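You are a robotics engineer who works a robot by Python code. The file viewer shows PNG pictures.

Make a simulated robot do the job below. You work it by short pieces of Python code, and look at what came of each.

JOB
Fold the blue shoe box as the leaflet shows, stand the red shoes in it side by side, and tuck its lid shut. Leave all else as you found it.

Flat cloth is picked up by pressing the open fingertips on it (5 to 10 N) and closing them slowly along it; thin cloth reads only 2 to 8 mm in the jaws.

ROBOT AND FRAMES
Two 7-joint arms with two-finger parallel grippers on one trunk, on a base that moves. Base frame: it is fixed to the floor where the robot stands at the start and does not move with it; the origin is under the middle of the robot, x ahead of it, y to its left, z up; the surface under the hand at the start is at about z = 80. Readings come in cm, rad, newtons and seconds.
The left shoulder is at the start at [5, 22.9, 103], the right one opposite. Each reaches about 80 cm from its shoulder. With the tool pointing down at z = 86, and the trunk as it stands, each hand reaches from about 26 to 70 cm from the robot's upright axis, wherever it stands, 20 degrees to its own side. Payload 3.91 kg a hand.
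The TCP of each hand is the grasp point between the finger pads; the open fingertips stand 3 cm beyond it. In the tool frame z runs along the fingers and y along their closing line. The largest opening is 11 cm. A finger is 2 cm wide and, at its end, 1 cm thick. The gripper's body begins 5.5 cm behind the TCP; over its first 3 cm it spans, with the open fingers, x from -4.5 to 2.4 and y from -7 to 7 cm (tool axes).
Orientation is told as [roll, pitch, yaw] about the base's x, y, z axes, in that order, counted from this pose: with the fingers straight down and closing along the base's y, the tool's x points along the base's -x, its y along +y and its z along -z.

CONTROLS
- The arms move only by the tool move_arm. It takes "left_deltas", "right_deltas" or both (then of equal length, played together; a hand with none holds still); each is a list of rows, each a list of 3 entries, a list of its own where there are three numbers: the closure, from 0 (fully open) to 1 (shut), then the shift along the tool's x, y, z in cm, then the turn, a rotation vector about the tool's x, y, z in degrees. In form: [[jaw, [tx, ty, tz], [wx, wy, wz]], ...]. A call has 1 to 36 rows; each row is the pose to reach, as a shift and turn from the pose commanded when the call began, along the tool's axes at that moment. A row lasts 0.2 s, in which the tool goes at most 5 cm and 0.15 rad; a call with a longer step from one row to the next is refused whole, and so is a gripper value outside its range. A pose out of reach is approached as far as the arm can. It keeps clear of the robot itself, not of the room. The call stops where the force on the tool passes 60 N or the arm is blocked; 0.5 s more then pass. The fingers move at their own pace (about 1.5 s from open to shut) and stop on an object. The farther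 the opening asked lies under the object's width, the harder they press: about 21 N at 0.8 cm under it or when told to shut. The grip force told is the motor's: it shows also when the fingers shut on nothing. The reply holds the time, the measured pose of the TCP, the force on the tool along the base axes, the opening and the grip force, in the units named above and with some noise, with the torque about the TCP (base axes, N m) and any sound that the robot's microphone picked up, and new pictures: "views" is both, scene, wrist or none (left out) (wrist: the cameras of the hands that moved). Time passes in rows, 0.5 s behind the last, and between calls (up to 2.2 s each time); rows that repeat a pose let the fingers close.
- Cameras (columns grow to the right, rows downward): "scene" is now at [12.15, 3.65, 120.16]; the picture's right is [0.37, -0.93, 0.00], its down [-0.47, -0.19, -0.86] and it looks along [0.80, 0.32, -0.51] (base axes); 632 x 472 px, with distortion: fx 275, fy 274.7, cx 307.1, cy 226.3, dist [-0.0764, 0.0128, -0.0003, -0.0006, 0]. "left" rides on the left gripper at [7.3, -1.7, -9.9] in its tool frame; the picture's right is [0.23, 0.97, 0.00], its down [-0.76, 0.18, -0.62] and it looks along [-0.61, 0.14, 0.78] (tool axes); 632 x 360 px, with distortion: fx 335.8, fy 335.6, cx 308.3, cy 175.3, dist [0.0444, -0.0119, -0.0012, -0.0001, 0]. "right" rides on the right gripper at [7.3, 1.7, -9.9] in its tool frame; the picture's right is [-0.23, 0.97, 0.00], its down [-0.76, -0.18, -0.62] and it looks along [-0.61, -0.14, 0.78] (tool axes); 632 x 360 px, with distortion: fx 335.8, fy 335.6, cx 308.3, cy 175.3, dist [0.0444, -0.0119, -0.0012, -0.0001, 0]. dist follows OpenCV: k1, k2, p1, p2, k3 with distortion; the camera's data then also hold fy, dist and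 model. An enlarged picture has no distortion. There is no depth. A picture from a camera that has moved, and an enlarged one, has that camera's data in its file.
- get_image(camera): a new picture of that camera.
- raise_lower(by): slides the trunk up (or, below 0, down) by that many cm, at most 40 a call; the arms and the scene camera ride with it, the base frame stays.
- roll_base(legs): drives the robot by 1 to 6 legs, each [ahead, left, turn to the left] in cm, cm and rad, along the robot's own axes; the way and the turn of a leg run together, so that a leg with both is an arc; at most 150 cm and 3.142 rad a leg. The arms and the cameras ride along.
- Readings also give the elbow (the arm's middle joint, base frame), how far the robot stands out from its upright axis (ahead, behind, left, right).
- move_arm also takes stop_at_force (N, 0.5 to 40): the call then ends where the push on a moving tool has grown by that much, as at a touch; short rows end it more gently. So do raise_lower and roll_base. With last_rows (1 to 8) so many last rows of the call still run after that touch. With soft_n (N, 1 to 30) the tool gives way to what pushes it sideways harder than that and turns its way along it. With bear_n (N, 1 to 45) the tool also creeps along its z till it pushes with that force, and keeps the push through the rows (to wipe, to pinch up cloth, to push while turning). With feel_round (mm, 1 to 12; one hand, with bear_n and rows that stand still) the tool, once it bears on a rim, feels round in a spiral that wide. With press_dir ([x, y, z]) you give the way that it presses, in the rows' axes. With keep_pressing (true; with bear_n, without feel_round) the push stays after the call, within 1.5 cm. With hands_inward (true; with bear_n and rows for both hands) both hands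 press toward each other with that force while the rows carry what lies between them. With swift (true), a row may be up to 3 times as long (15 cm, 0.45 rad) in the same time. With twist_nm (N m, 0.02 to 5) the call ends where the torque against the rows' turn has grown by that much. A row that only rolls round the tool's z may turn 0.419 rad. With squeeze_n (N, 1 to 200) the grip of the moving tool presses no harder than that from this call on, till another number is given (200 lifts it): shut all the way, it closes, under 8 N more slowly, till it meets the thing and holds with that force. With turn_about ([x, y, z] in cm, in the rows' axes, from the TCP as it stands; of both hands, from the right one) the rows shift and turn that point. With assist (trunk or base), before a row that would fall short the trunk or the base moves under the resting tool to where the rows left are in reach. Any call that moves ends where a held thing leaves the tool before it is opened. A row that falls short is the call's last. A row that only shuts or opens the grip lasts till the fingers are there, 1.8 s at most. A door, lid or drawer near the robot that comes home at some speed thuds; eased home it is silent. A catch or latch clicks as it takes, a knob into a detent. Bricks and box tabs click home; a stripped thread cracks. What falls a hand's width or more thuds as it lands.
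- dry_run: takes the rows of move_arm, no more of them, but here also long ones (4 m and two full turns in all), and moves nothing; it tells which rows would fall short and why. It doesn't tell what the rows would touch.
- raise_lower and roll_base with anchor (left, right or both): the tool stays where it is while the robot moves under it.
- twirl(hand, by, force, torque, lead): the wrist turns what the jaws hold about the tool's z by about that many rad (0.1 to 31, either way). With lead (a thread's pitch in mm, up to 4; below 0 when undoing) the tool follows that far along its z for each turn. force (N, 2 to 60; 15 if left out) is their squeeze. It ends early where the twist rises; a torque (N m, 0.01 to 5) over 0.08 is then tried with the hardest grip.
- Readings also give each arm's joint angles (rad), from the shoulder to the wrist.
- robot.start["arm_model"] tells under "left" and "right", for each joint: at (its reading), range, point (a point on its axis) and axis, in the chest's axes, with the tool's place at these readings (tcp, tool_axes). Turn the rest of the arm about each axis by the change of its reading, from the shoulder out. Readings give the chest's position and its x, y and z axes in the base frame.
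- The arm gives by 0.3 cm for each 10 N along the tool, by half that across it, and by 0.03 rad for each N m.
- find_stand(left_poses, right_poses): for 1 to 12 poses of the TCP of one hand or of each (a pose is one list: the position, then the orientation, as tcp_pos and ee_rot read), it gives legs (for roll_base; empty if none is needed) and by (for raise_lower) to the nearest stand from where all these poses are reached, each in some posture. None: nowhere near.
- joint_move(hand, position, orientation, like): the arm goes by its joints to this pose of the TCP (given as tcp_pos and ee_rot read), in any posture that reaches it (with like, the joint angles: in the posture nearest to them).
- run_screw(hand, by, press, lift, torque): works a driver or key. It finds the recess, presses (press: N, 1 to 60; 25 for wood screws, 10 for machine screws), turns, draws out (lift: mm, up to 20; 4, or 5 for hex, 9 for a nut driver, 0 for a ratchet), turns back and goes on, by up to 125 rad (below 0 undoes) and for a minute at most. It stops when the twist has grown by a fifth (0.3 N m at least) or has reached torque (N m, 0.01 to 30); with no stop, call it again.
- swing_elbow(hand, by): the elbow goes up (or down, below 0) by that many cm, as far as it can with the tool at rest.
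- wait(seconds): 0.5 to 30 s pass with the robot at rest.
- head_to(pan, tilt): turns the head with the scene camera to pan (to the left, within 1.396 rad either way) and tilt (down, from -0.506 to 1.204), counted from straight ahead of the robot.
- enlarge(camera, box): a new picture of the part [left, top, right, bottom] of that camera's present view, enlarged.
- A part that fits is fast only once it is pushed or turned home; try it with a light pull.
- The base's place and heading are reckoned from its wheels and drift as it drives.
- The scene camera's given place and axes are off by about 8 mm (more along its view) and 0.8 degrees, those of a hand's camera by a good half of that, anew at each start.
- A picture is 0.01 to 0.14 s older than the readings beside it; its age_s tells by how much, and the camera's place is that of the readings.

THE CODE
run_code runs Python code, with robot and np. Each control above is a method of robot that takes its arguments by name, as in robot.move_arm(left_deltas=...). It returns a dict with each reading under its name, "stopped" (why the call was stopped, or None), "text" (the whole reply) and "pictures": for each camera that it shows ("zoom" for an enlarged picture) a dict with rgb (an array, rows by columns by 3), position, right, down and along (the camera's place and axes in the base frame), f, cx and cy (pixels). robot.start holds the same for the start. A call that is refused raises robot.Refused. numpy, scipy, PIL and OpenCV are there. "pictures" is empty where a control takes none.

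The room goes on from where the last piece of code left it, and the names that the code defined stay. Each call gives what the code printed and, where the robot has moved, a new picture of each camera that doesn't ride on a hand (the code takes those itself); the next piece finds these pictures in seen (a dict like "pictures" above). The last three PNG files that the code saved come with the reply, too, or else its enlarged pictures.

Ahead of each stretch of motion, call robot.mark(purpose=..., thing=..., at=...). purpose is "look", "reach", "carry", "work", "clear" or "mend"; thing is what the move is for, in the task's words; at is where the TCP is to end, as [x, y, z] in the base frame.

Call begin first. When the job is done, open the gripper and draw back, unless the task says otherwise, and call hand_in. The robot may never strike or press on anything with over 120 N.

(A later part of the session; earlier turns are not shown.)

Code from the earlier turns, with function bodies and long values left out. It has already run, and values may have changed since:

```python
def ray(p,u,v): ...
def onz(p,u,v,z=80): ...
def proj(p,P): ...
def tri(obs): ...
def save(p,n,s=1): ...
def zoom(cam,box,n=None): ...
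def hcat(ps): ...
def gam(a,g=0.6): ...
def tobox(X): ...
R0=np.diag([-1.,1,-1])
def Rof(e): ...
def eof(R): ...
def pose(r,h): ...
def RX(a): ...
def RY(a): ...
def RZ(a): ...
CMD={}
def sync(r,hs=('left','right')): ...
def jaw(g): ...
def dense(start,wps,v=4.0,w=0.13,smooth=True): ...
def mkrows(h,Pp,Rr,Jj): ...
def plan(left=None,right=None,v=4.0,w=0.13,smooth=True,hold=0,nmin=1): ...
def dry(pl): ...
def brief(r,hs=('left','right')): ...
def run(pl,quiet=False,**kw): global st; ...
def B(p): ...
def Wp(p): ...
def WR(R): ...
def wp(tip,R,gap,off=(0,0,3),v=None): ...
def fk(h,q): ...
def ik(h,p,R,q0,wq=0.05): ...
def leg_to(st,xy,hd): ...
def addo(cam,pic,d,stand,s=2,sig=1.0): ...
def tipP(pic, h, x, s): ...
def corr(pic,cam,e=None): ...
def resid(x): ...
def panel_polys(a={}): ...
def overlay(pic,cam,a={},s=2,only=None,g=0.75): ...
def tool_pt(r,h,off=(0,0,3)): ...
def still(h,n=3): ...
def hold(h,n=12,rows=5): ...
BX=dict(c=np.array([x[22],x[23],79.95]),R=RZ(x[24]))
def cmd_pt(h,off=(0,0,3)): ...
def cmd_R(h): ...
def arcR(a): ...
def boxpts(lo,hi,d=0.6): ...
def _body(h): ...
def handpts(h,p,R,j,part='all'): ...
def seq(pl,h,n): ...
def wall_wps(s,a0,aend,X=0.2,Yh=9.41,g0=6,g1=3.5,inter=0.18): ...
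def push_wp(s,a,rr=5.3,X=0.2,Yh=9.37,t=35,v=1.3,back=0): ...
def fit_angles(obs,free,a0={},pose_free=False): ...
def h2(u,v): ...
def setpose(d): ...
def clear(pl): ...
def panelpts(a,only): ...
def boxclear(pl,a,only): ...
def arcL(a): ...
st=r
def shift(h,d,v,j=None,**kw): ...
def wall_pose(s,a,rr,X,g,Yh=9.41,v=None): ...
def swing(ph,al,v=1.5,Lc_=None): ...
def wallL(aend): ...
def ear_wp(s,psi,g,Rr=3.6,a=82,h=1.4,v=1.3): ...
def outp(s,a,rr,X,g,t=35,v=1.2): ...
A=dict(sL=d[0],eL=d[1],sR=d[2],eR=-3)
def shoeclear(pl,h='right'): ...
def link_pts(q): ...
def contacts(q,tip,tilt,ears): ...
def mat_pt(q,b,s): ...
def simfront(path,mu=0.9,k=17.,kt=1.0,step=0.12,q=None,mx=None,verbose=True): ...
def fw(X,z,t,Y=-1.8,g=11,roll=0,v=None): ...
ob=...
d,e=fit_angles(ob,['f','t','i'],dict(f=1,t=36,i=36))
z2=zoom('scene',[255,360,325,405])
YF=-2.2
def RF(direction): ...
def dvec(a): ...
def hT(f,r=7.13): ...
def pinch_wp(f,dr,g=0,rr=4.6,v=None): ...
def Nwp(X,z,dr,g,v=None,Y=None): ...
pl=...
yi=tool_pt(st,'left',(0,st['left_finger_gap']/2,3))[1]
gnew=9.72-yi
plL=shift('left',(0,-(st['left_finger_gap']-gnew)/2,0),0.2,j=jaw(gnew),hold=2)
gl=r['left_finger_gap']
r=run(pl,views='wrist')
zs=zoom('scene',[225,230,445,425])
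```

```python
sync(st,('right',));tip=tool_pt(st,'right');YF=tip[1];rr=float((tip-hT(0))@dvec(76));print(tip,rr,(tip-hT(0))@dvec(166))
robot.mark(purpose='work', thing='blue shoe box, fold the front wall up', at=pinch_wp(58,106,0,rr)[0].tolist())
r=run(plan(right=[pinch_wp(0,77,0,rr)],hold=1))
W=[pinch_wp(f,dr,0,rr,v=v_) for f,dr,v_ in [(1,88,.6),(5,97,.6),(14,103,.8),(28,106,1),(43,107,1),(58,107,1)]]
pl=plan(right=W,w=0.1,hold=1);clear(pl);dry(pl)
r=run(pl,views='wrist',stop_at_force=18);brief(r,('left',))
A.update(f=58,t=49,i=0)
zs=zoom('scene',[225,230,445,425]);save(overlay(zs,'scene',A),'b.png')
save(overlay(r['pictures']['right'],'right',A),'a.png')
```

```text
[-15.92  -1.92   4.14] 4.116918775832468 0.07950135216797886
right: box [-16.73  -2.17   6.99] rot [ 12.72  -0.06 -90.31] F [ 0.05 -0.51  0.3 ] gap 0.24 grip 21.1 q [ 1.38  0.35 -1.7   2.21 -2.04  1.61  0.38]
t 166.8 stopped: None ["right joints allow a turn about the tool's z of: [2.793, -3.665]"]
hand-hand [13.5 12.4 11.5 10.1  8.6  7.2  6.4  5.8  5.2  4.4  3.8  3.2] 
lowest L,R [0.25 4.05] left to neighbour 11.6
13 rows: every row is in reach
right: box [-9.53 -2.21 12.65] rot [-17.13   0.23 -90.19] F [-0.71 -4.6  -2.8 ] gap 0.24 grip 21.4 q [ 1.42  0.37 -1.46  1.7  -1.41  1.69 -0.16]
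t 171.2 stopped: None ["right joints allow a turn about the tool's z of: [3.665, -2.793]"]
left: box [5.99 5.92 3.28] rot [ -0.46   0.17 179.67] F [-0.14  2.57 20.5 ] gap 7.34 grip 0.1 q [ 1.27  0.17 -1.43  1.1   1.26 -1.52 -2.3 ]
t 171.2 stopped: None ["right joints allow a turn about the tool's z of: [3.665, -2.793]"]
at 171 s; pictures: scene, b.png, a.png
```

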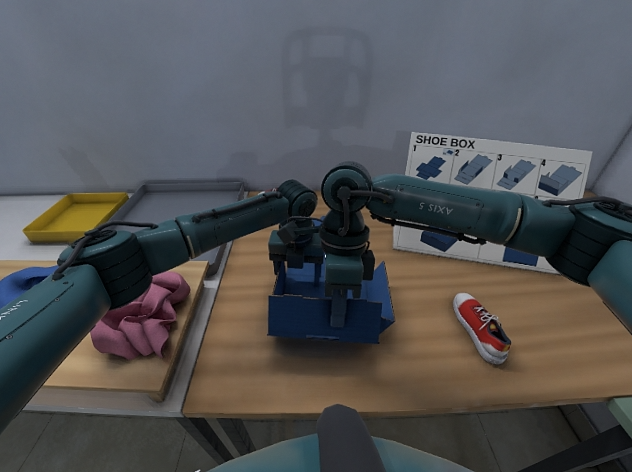

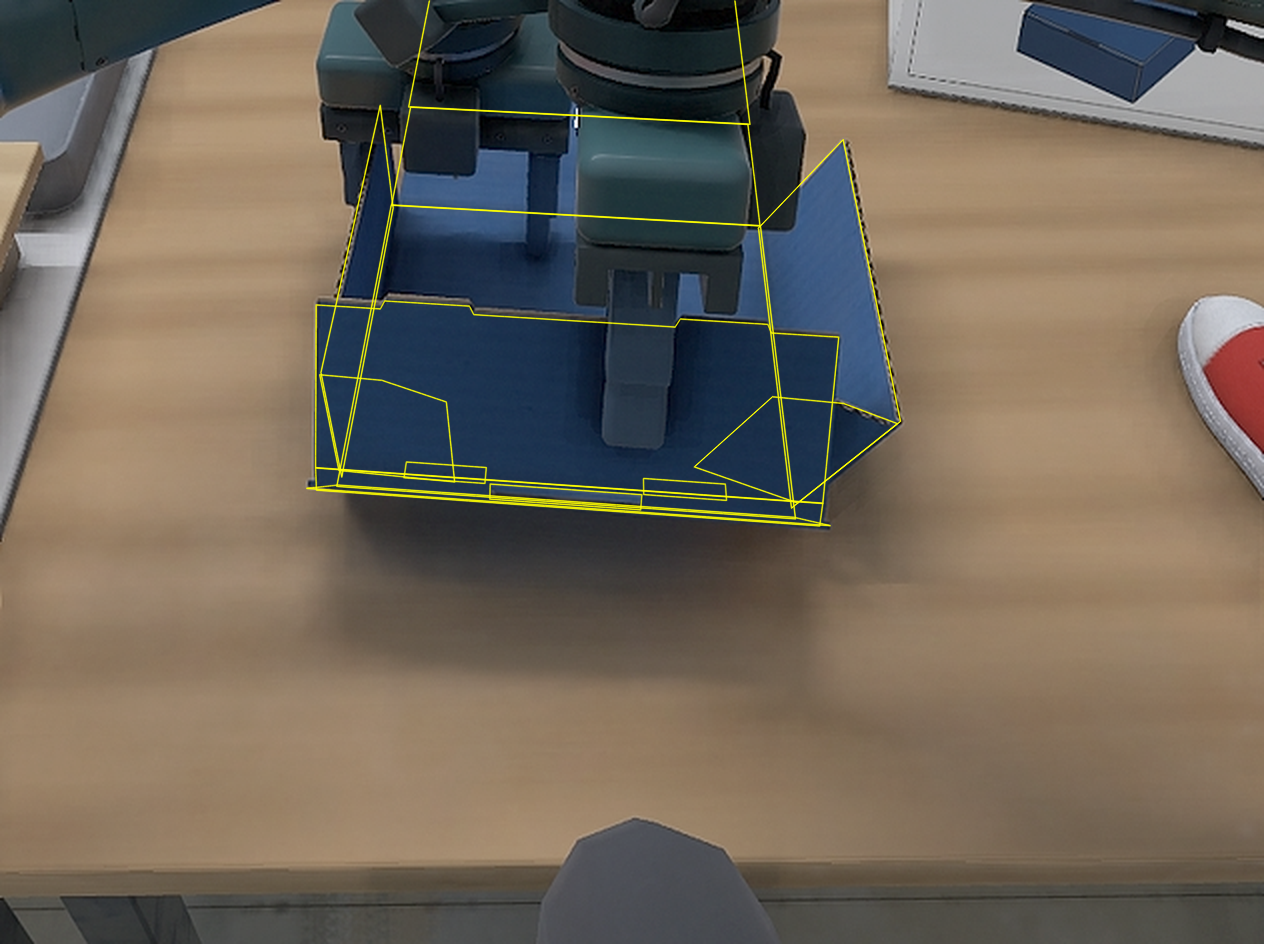

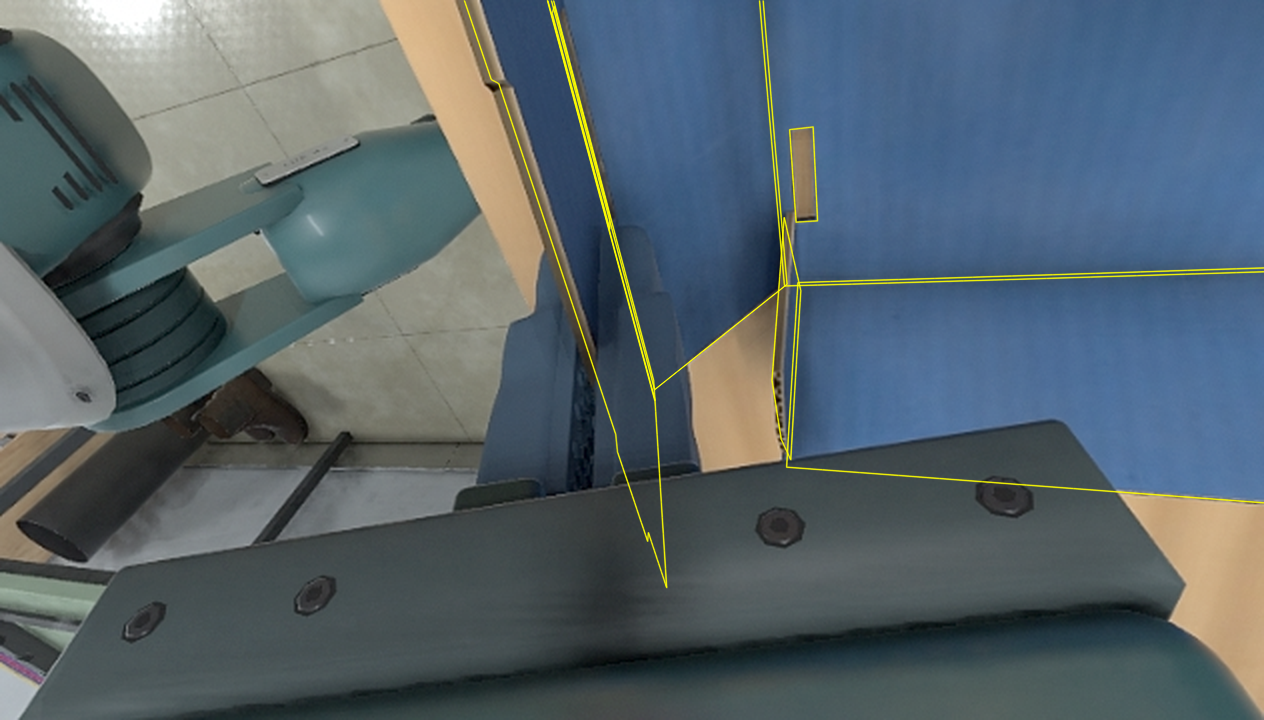

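```python
W=[Nwp(-11.2,9.8,98,2.5),Nwp(-12.8,9,86,5.5),Nwp(-14.3,7.2,72,9),Nwp(-14.8,5,62,11),Nwp(-14.5,3.2,58,11,v=1.5),Nwp(-13.1,3.3,56,11,v=1),Nwp(-12.2,4.3,53,11,v=1),Nwp(-11,5.2,50,11,v=1),Nwp(-9.6,5.9,47,11,v=1),Nwp(-8.15,6.2,44,11,v=.8)]
pl=plan(right=W,v=2,w=0.13,hold=1);clear(pl);boxclear(pl,A,['eR','sR','eL']);dry(pl)
```

```text
hand-hand [4.2 5.2 6.4 7.6 8.2 7.9 7.5 7.2 7.3 6.6 6.2 5.9 5.5 4.9 4.3 3.9] 
lowest L,R [0.25 2.68] left to neighbour 11.6
right to ['eR', 'sR', 'eL'] [5.2 5.  5.  5.  5.2 5.4 5.7 5.8 5.3 5.9 5.8 5.4 4.9 4.4 3.9 3.6]
17 rows: every row is in reach
at 171 s; pictures: scene
```

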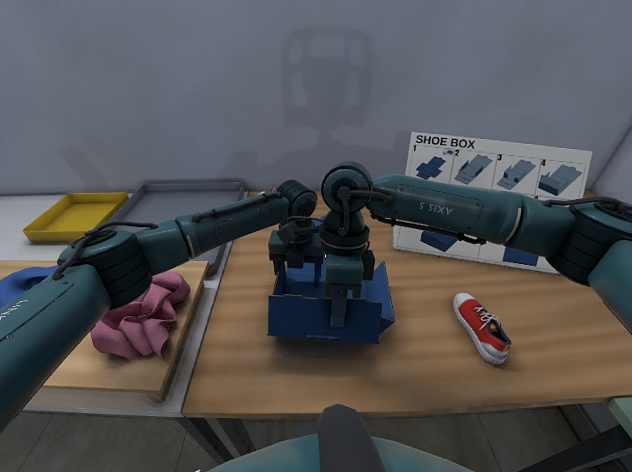

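```python
pl=plan(right=W[:5],v=2,w=0.11,nmin=12)
robot.mark(purpose='reach', thing='blue shoe box, outside of the front wall', at=pl['right'][1][0].tolist())
r=run(pl,views='wrist')
A.update(f=33,t=57,i=0)
save(overlay(r['pictures']['right'],'right',A),'a.png')
zs=zoom('scene',[225,230,445,425]);save(overlay(zs,'scene',A),'b.png')
```

```text
right: box [-11.76  -2.07   8.55] rot [ 31.28   0.06 -89.73] F [-5.61 -0.43  2.2 ] gap 10.98 grip 0.1 q [ 1.47  0.33 -1.8   2.23 -2.31  1.65  0.44]
t 174.1 stopped: None ["right joints allow a turn about the tool's z of: [3.142, -4.014]"]
at 174 s; pictures: scene, a.png, b.png
```

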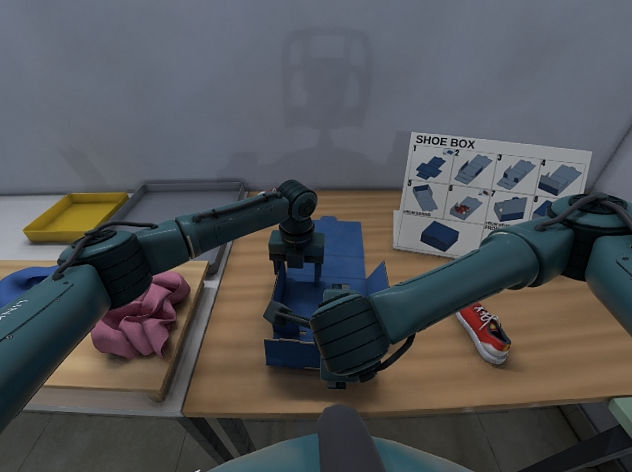

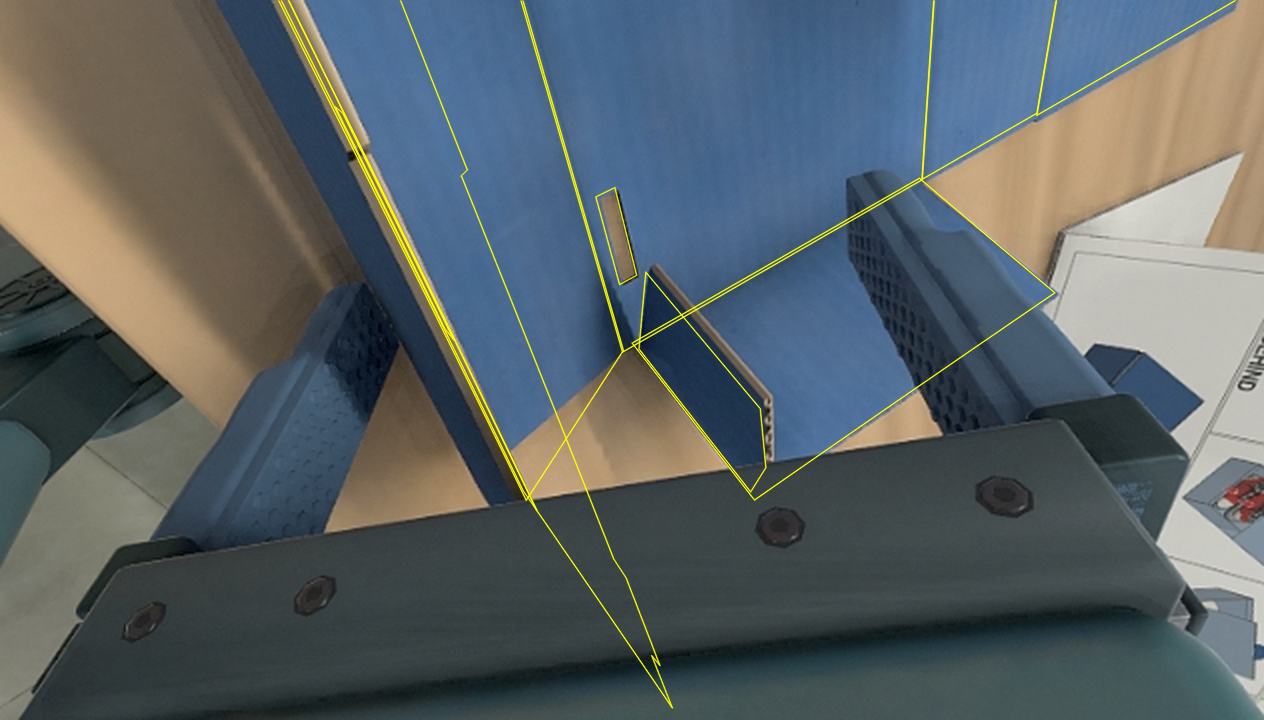

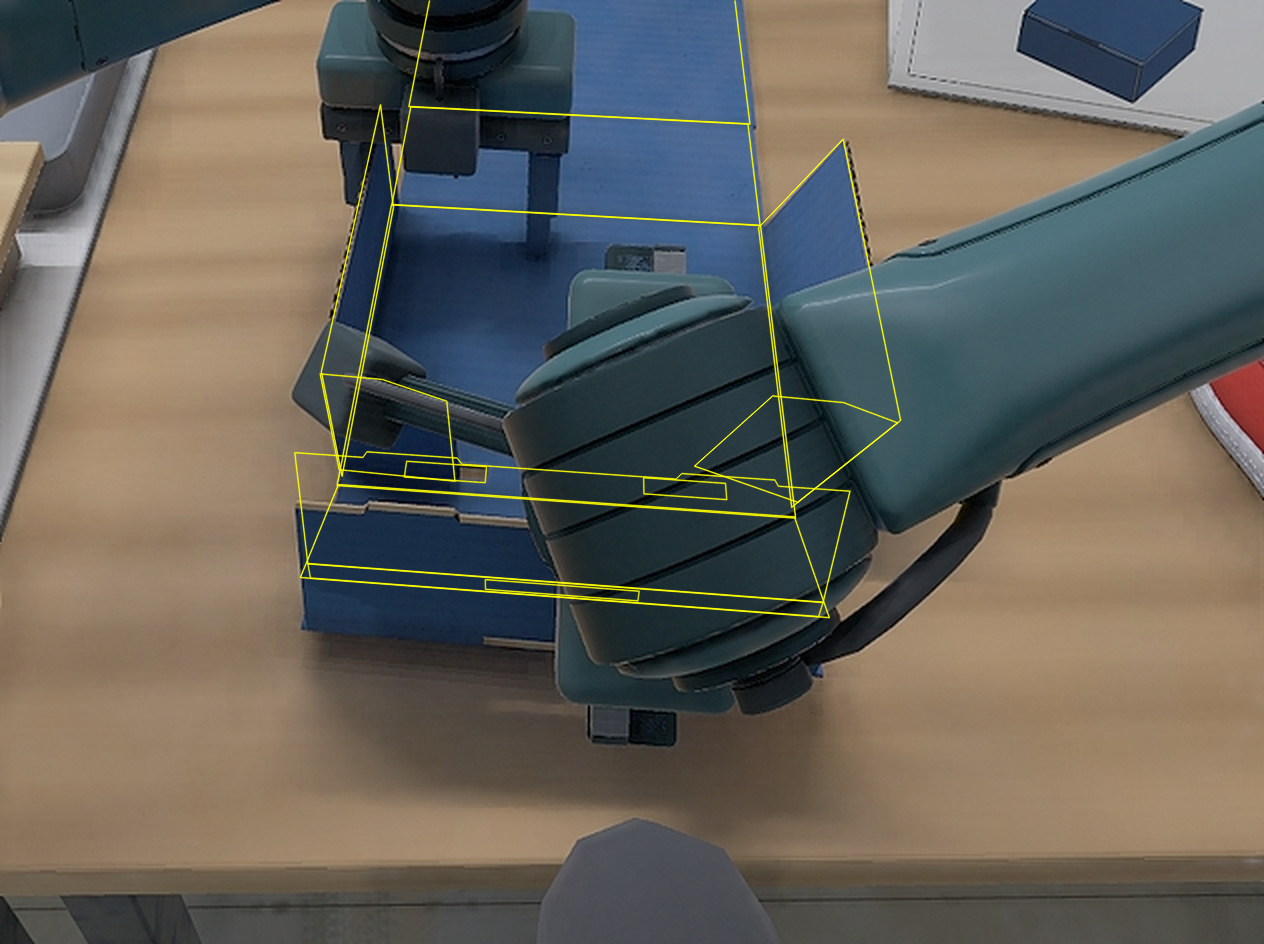

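```python
import inspect
brief(st)
ps=robot.get_image(camera='scene')['pictures']['scene']
pr=robot.get_image(camera='right')['pictures']['right']
pl_=robot.get_image(camera='left')['pictures']['left']
zs=zoom('scene',[225,230,445,425])
A2=dict(A);A2.update(f=15,t=78,i=0)
save(overlay(zs,'scene',A2,s=2),'a.png');save(overlay(pr,'right',A2,s=2),'b.png');save(overlay(pl_,'left',A2,s=2),'c.png')
```

```text
left: box [5.99 5.92 3.28] rot [ -0.23   0.23 179.67] F [ 1.37  1.35 19.6 ] gap 7.33 grip 0.0 q [ 1.27  0.17 -1.43  1.1   1.26 -1.52 -2.3 ]
right: box [-11.76  -2.07   8.55] rot [ 31.28   0.06 -89.73] F [-5.61 -0.43  2.2 ] gap 10.98 grip 0.1 q [ 1.47  0.33 -1.8   2.23 -2.31  1.65  0.44]
t 174.1 stopped: None ["right joints allow a turn about the tool's z of: [3.142, -4.014]"]
at 174 s; pictures: a.png, b.png, c.png
```

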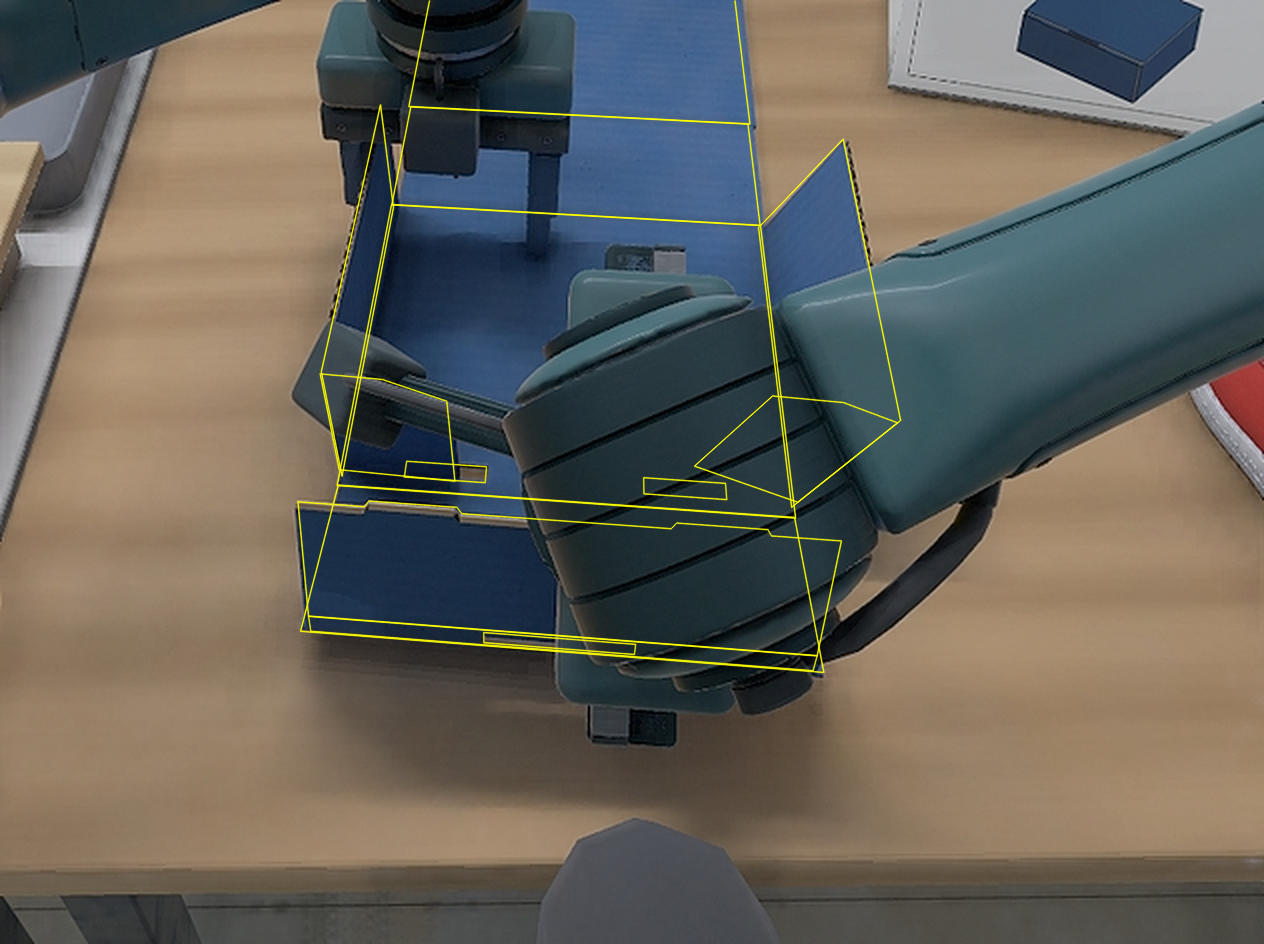

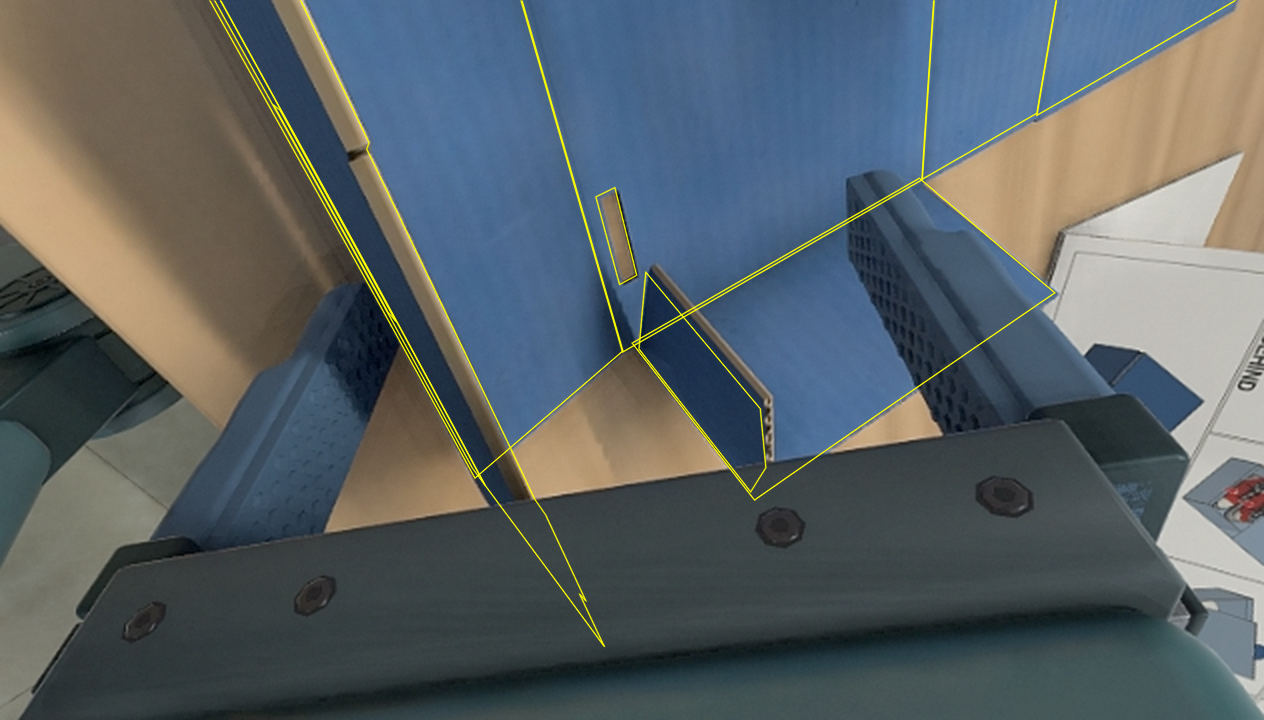

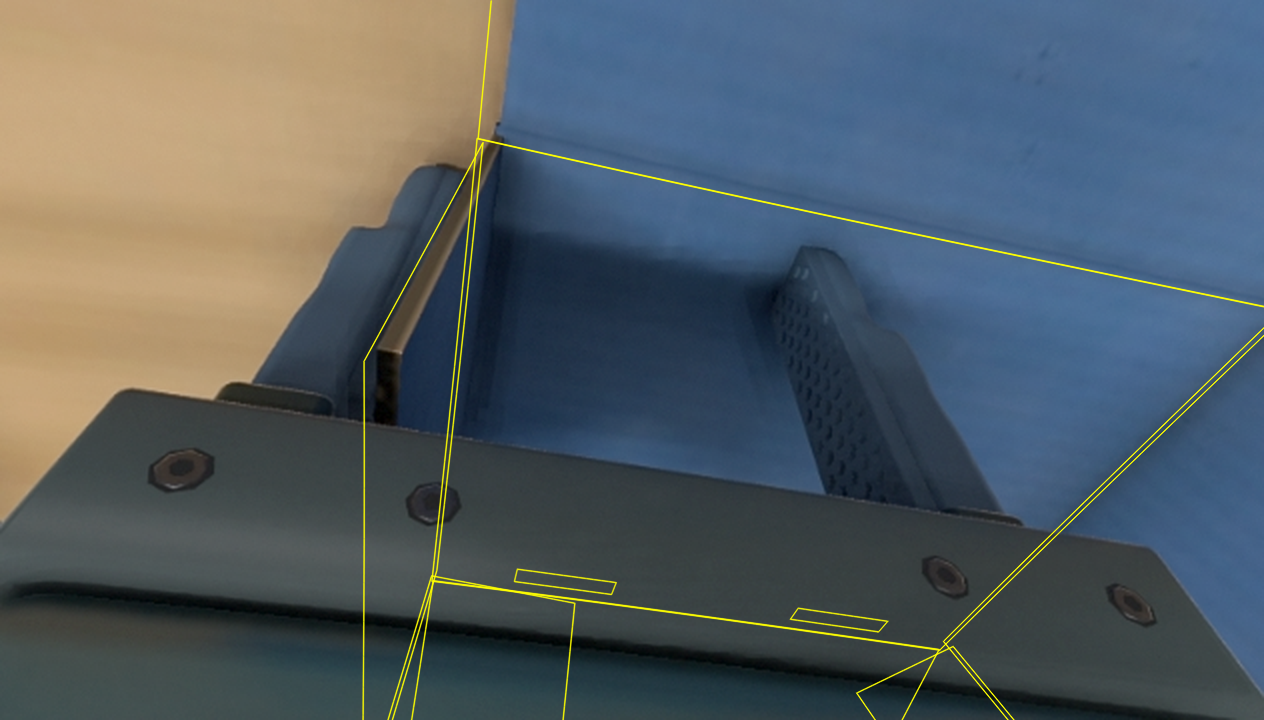

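```python
print(cmd_pt('right',(0,-5.5,3)),tool_pt(st,'right',(0,-5.5,3)))
pl=plan(right=[Nwp(-15.6,3.0,61,11),Nwp(-15.7,2.3,61.5,11),Nwp(-15.2,1.9,60.5,11)],v=0.6,w=0.05)
dry(pl);clear(pl)
for x in W: print(B(x[0]),x[2])
```

```text
[-14.5   -1.92   3.2 ] [-14.91  -2.08   3.13]
4 rows: every row is in reach
hand-hand [7.8 8.  8.1 7.9] 
lowest L,R [0.25 1.41] left to neighbour 11.6
[-9.54 -1.92 12.6 ] 0.7727272727272727
[-10.27  -1.92  12.18] 0.5
[-10.95  -1.92  11.44] 0.18181818181818177
[-11.35  -1.92  10.23] 0.0
[-11.43  -1.92   8.66] 0.0
[-10.22  -1.92   8.86] 0.0
[-9.61 -1.92 10.01] 0.0
[-8.72 -1.92 11.03] 0.0
[-7.62 -1.92 11.85] 0.0
[-6.49 -1.92 12.24] 0.0
at 174 s; pictures: scene
```

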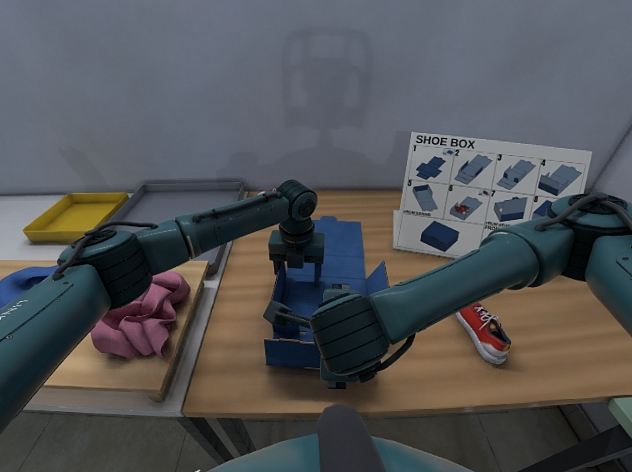

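```python
CMD['right'][0]=CMD['right'][0]+BX['R']@np.array([-0.25,-0.15,-0.05])
pl=plan(right=[Nwp(-15.6,3.0,61,11),Nwp(-15.7,2.3,61.5,11),Nwp(-15.3,1.9,60.5,11)],v=0.6,w=0.05)
robot.mark(purpose='mend',thing='front wall of the blue shoe box',at=pl['right'][1][0].tolist())
r=run(pl,views='wrist')
print(tool_pt(r,'right',(0,-5.5,3)))
pr=r['pictures']['right'];zs=zoom('scene',[225,230,445,425])
A2.update(f=30,t=57)
save(overlay(zs,'scene',A2,s=2),'a.png');save(overlay(pr,'right',A2,s=2),'b.png')
```

```text
right: box [-12.05  -1.86   7.11] rot [ 28.76   0.23 -89.68] F [-4.59  1.03  2.  ] gap 10.98 grip 0.1 q [ 1.44  0.33 -1.81  2.2  -2.3   1.62  0.42]
t 175.2 stopped: None ["right joints allow a turn about the tool's z of: [3.142, -4.014]"]
[-15.42  -1.86   1.83]
at 175 s; pictures: scene, a.png, b.png
```

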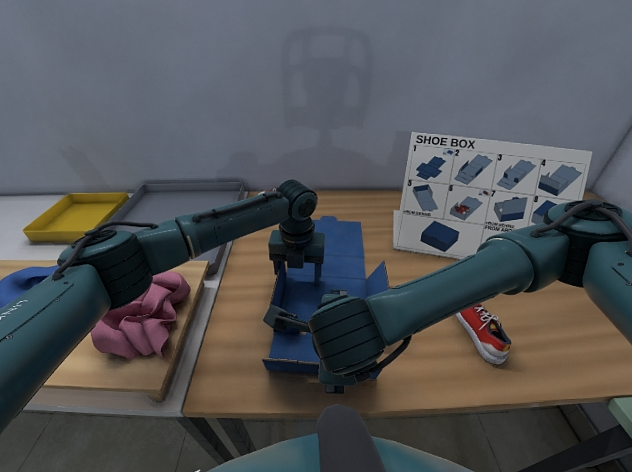

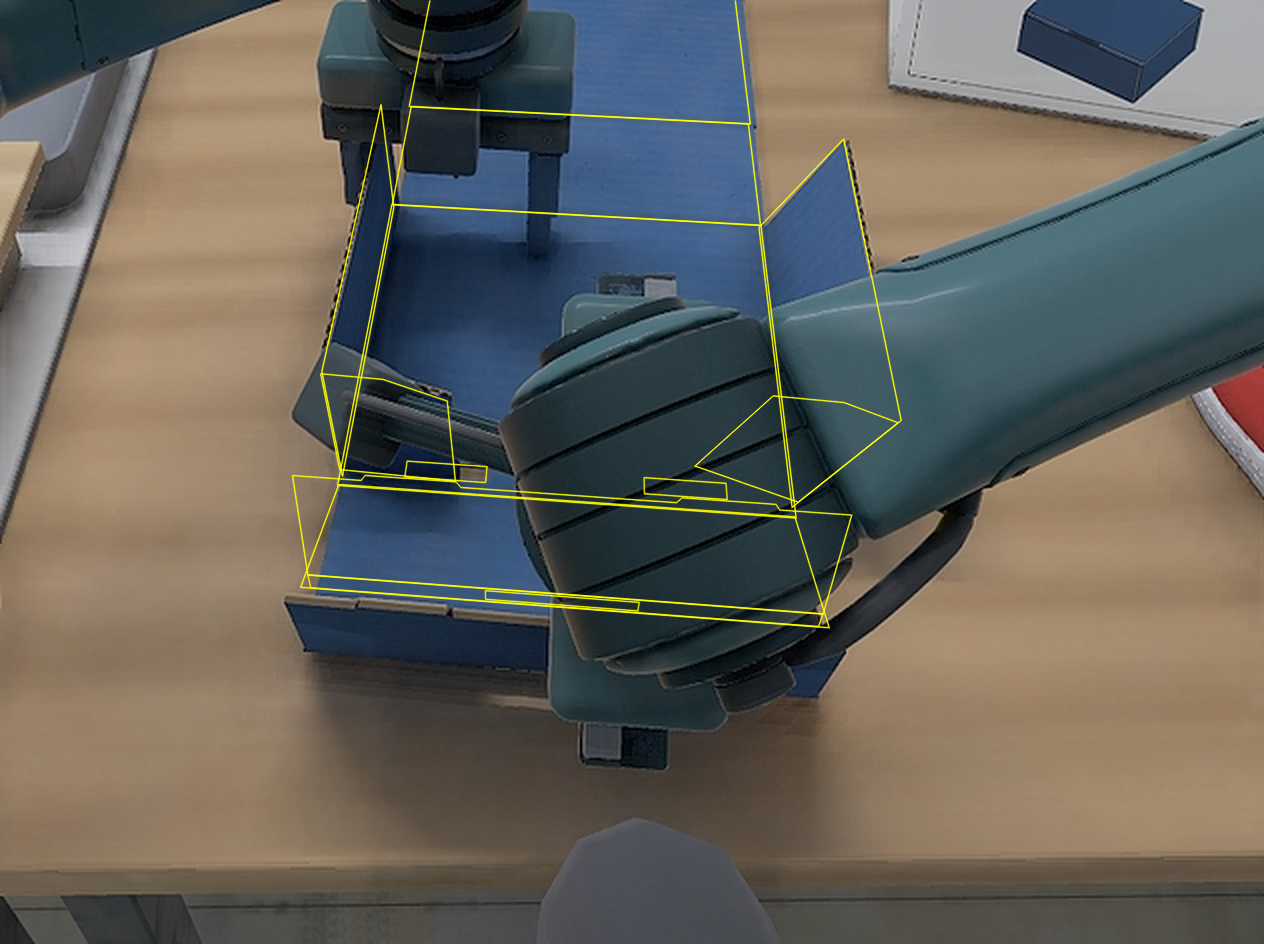

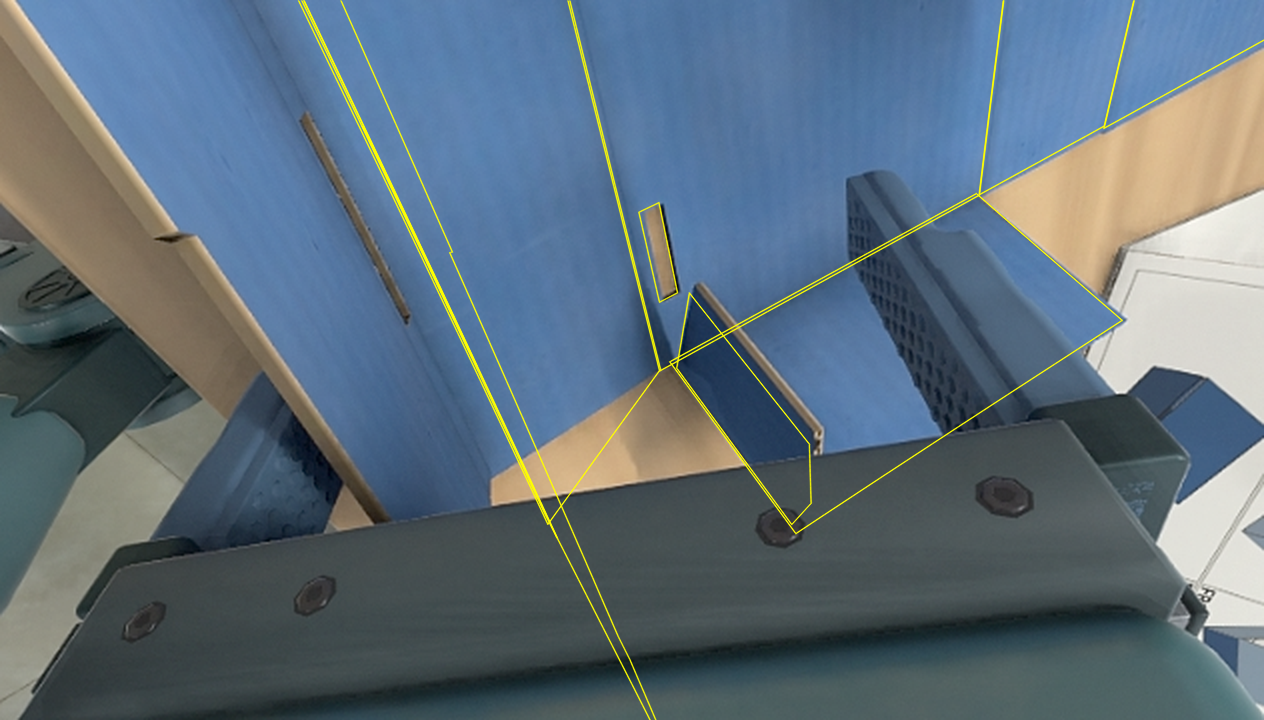

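```python
obs=[(zs,'scene','i',10,h2(286,598)),(zs,'scene','t',3,h2(305,650)),(pr,'right','i',5,h2(188,237)),(pr,'right','tslot',3,h2(306,115)),(pr,'right','tslot',0,h2(409,320)),(pr,'right','f',1,h2(491,478))]
for fr in (['f','t'],['f','t','i']):
    print(fit_angles(obs[:2]+obs[3:],fr,dict(A2,f=6,t=68)))
x,_=fit_angles(obs[:2]+obs[3:],['f','t'],dict(A2,f=6,t=68));A2.update(f=x[0],t=x[1])
print(link_pts(np.radians([A2['f'],A2['t'],0])))
save(overlay(pr,'right',A2,s=2),'b.png')
print(st['text'])
```

```text
(array([ 7.79, 67.4 ]), np.float64(5.504274330032501))
(array([  7.93, 115.6 , -54.2 ]), np.float64(4.201006758075579))
[array([-7.87,  0.11]), array([-14.93,   1.08]), array([-15.19,   2.04]), array([-16.96,   8.75]), array([-17.05,   9.07])]
time: 175.2
left_tcp_pos: [75.67, 13.8, 83.23]
left_ee_rot: [-0.004, 0.004, 2.845]
left_ft_force: [1.5, 1.4, 19.8]
left_still pressing with: 20
left_moment: [-0.77, 0.24, -0.02]
left_finger_gap: 7.33
left_gripper_force: 0.1
left_joint angles: [1.271, 0.169, -1.426, 1.101, 1.26, -1.52, -2.295]
left_elbow: [61.61, 40.08, 104.57]
right_tcp_pos: [56.16, 11.5, 87.06]
right_ee_rot: [0.502, 0.004, -1.856]
right_ft_force: [-4.1, 2.3, 2.0]
right_moment: [0.09, 0.33, -0.03]
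right_finger_gap: 10.98
right_gripper_force: 0.1
right_joint angles: [1.438, 0.33, -1.81, 2.201, -2.299, 1.618, 0.422]
right_elbow: [48.95, -15.55, 108.81]
right joints allow a turn about the tool's z of: [3.142, -4.014]
trunk travel left (down, up): [-35.2, 15.1]
robot x, y, heading: [21.87, 22.06, -0.224]
stands out: [64.3, 29.5, 32.9, 37.4]
chest position: [21.87, 22.42, 113.11]
chest axes: [[0.9751, -0.2219, 0.0023], [0.2219, 0.9751, -0.0002], [-0.0021, 0.0007, 1.0]]
head pan, tilt: [-0.002, 0.649]
at 175 s; pictures: b.png
```

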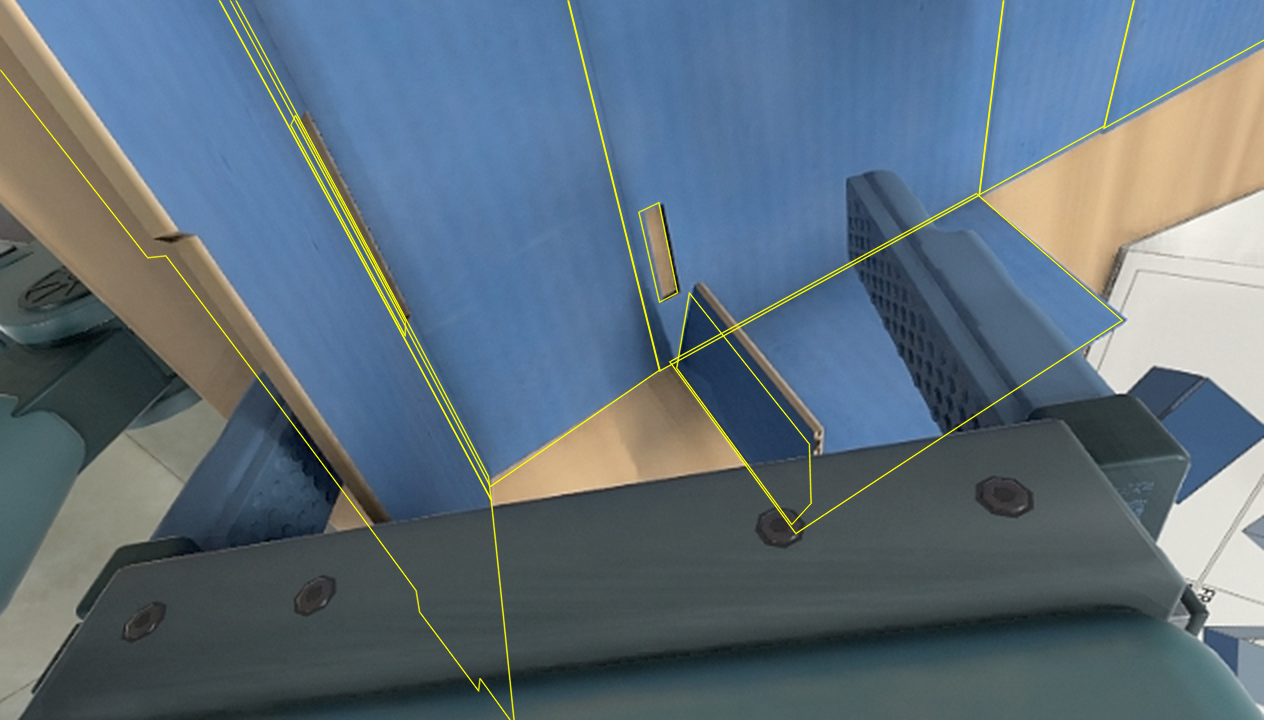

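```python
pl=plan(right=[Nwp(-15.5,2.6,61.5,11),Nwp(-15.7,3.4,63,11),Nwp(-16.2,3.5,65,11)],v=0.6,w=0.05)
dry(pl);clear(pl)
```

```text
3 rows: every row is in reach
hand-hand [7.9 7.9 8.2] 
lowest L,R [0.25 2.06] left to neighbour 11.6
at 175 s; pictures: scene
```

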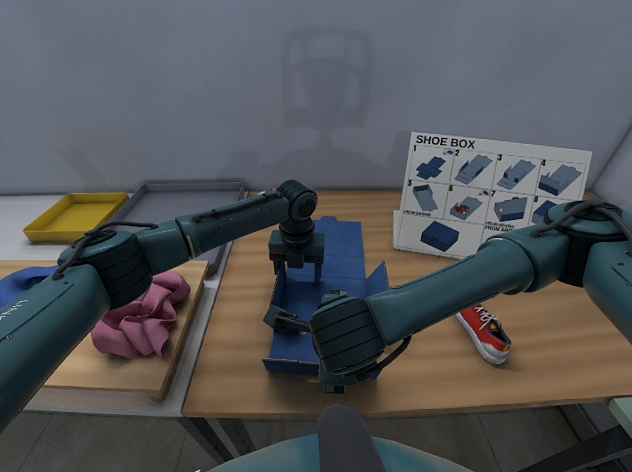

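```python
robot.mark(purpose='mend',thing='front wall of the blue shoe box',at=pl['right'][1][0].tolist())
r=run(pl,views='wrist')
print(tool_pt(r,'right',(0,-5.5,3)))
pr=r['pictures']['right'];zs=zoom('scene',[225,230,445,425])
A2.update(f=25,t=55)
save(overlay(zs,'scene',A2,s=2),'a.png');save(overlay(pr,'right',A2,s=2),'b.png')
```

```text
right: box [-12.18  -2.01   8.42] rot [ 24.69   0.06 -89.9 ] F [ 0.79 -0.18  0.6 ] gap 10.97 grip 0.1 q [ 1.46  0.34 -1.75  2.19 -2.19  1.61  0.38]
t 176.2 stopped: None ["right joints allow a turn about the tool's z of: [2.967, -3.84]"]
[-15.92  -2.01   3.4 ]
at 176 s; pictures: scene, a.png, b.png
```

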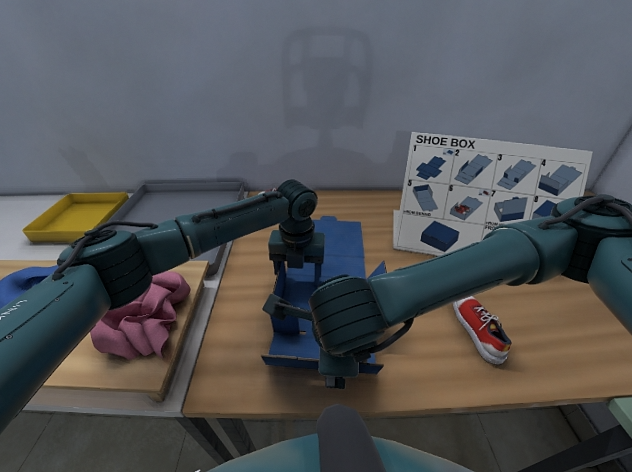

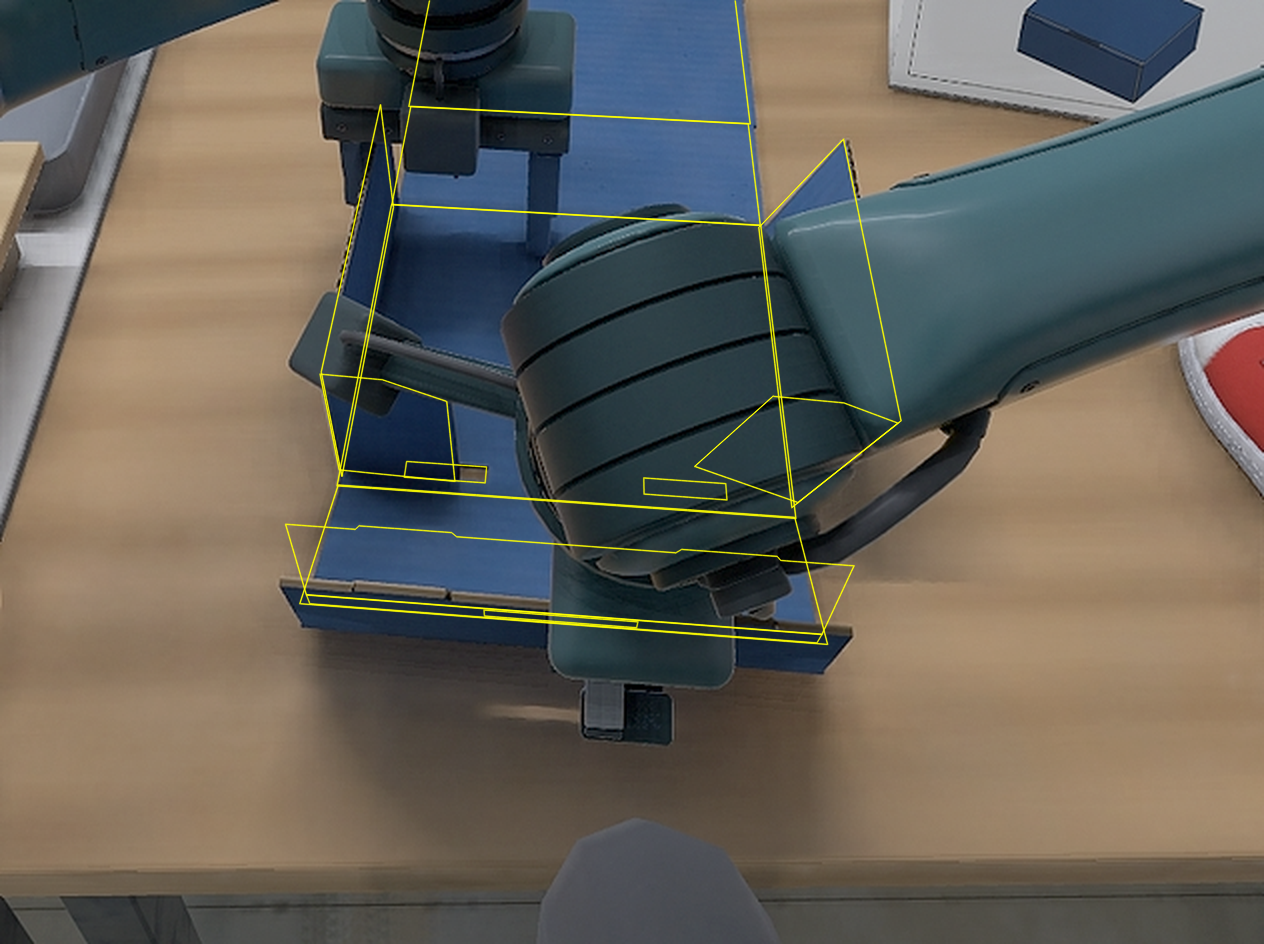

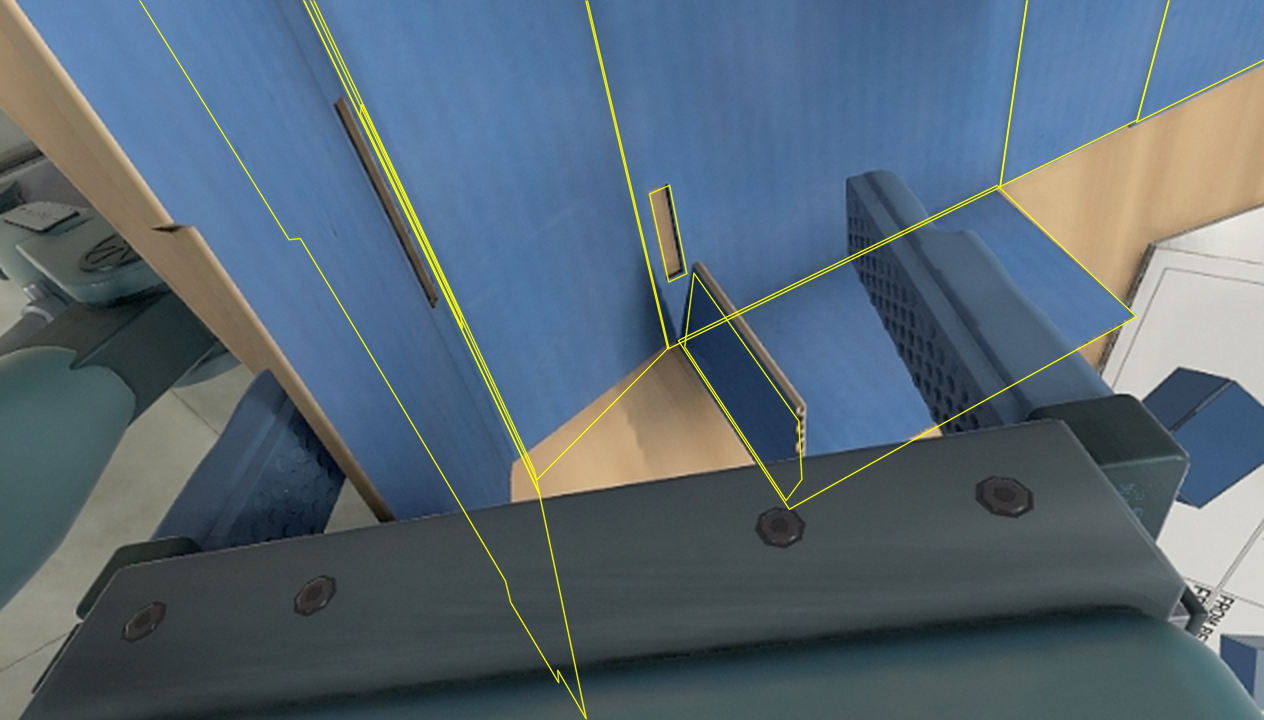

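```python
sync(st,('right',))
obs=[(zs,'scene','i',11,h2(280,580)),(zs,'scene','t',3,h2(303,627)),(zs,'scene','t',0,h2(822,673)),(zs,'scene','i',0,h2(852,630)),(pr,'right','tslot',3,h2(343,97)),(pr,'right','tslot',0,h2(438,304)),(pr,'right','f',1,h2(512,463))]
obs[0]=(zs,'scene','i',10,h2(280,580));obs[3]=(zs,'scene','i',1,h2(852,628))
x,e=fit_angles(obs,['f','t'],dict(A2,f=17,t=55));A2.update(f=x[0],t=x[1]);print(x,e)
print(link_pts(np.radians([A2['f'],A2['t'],0])))
save(overlay(pr,'right',A2,s=2),'b.png');save(overlay(zs,'scene',A2,s=2),'a.png')
```

```text
[16.06 57.69] 4.278584798200882
[array([-7.87,  0.11]), array([-14.72,   2.08]), array([-15.  ,   3.04]), array([-16.94,   9.71]), array([-17.04,  10.02])]
at 176 s; pictures: b.png, a.png
```

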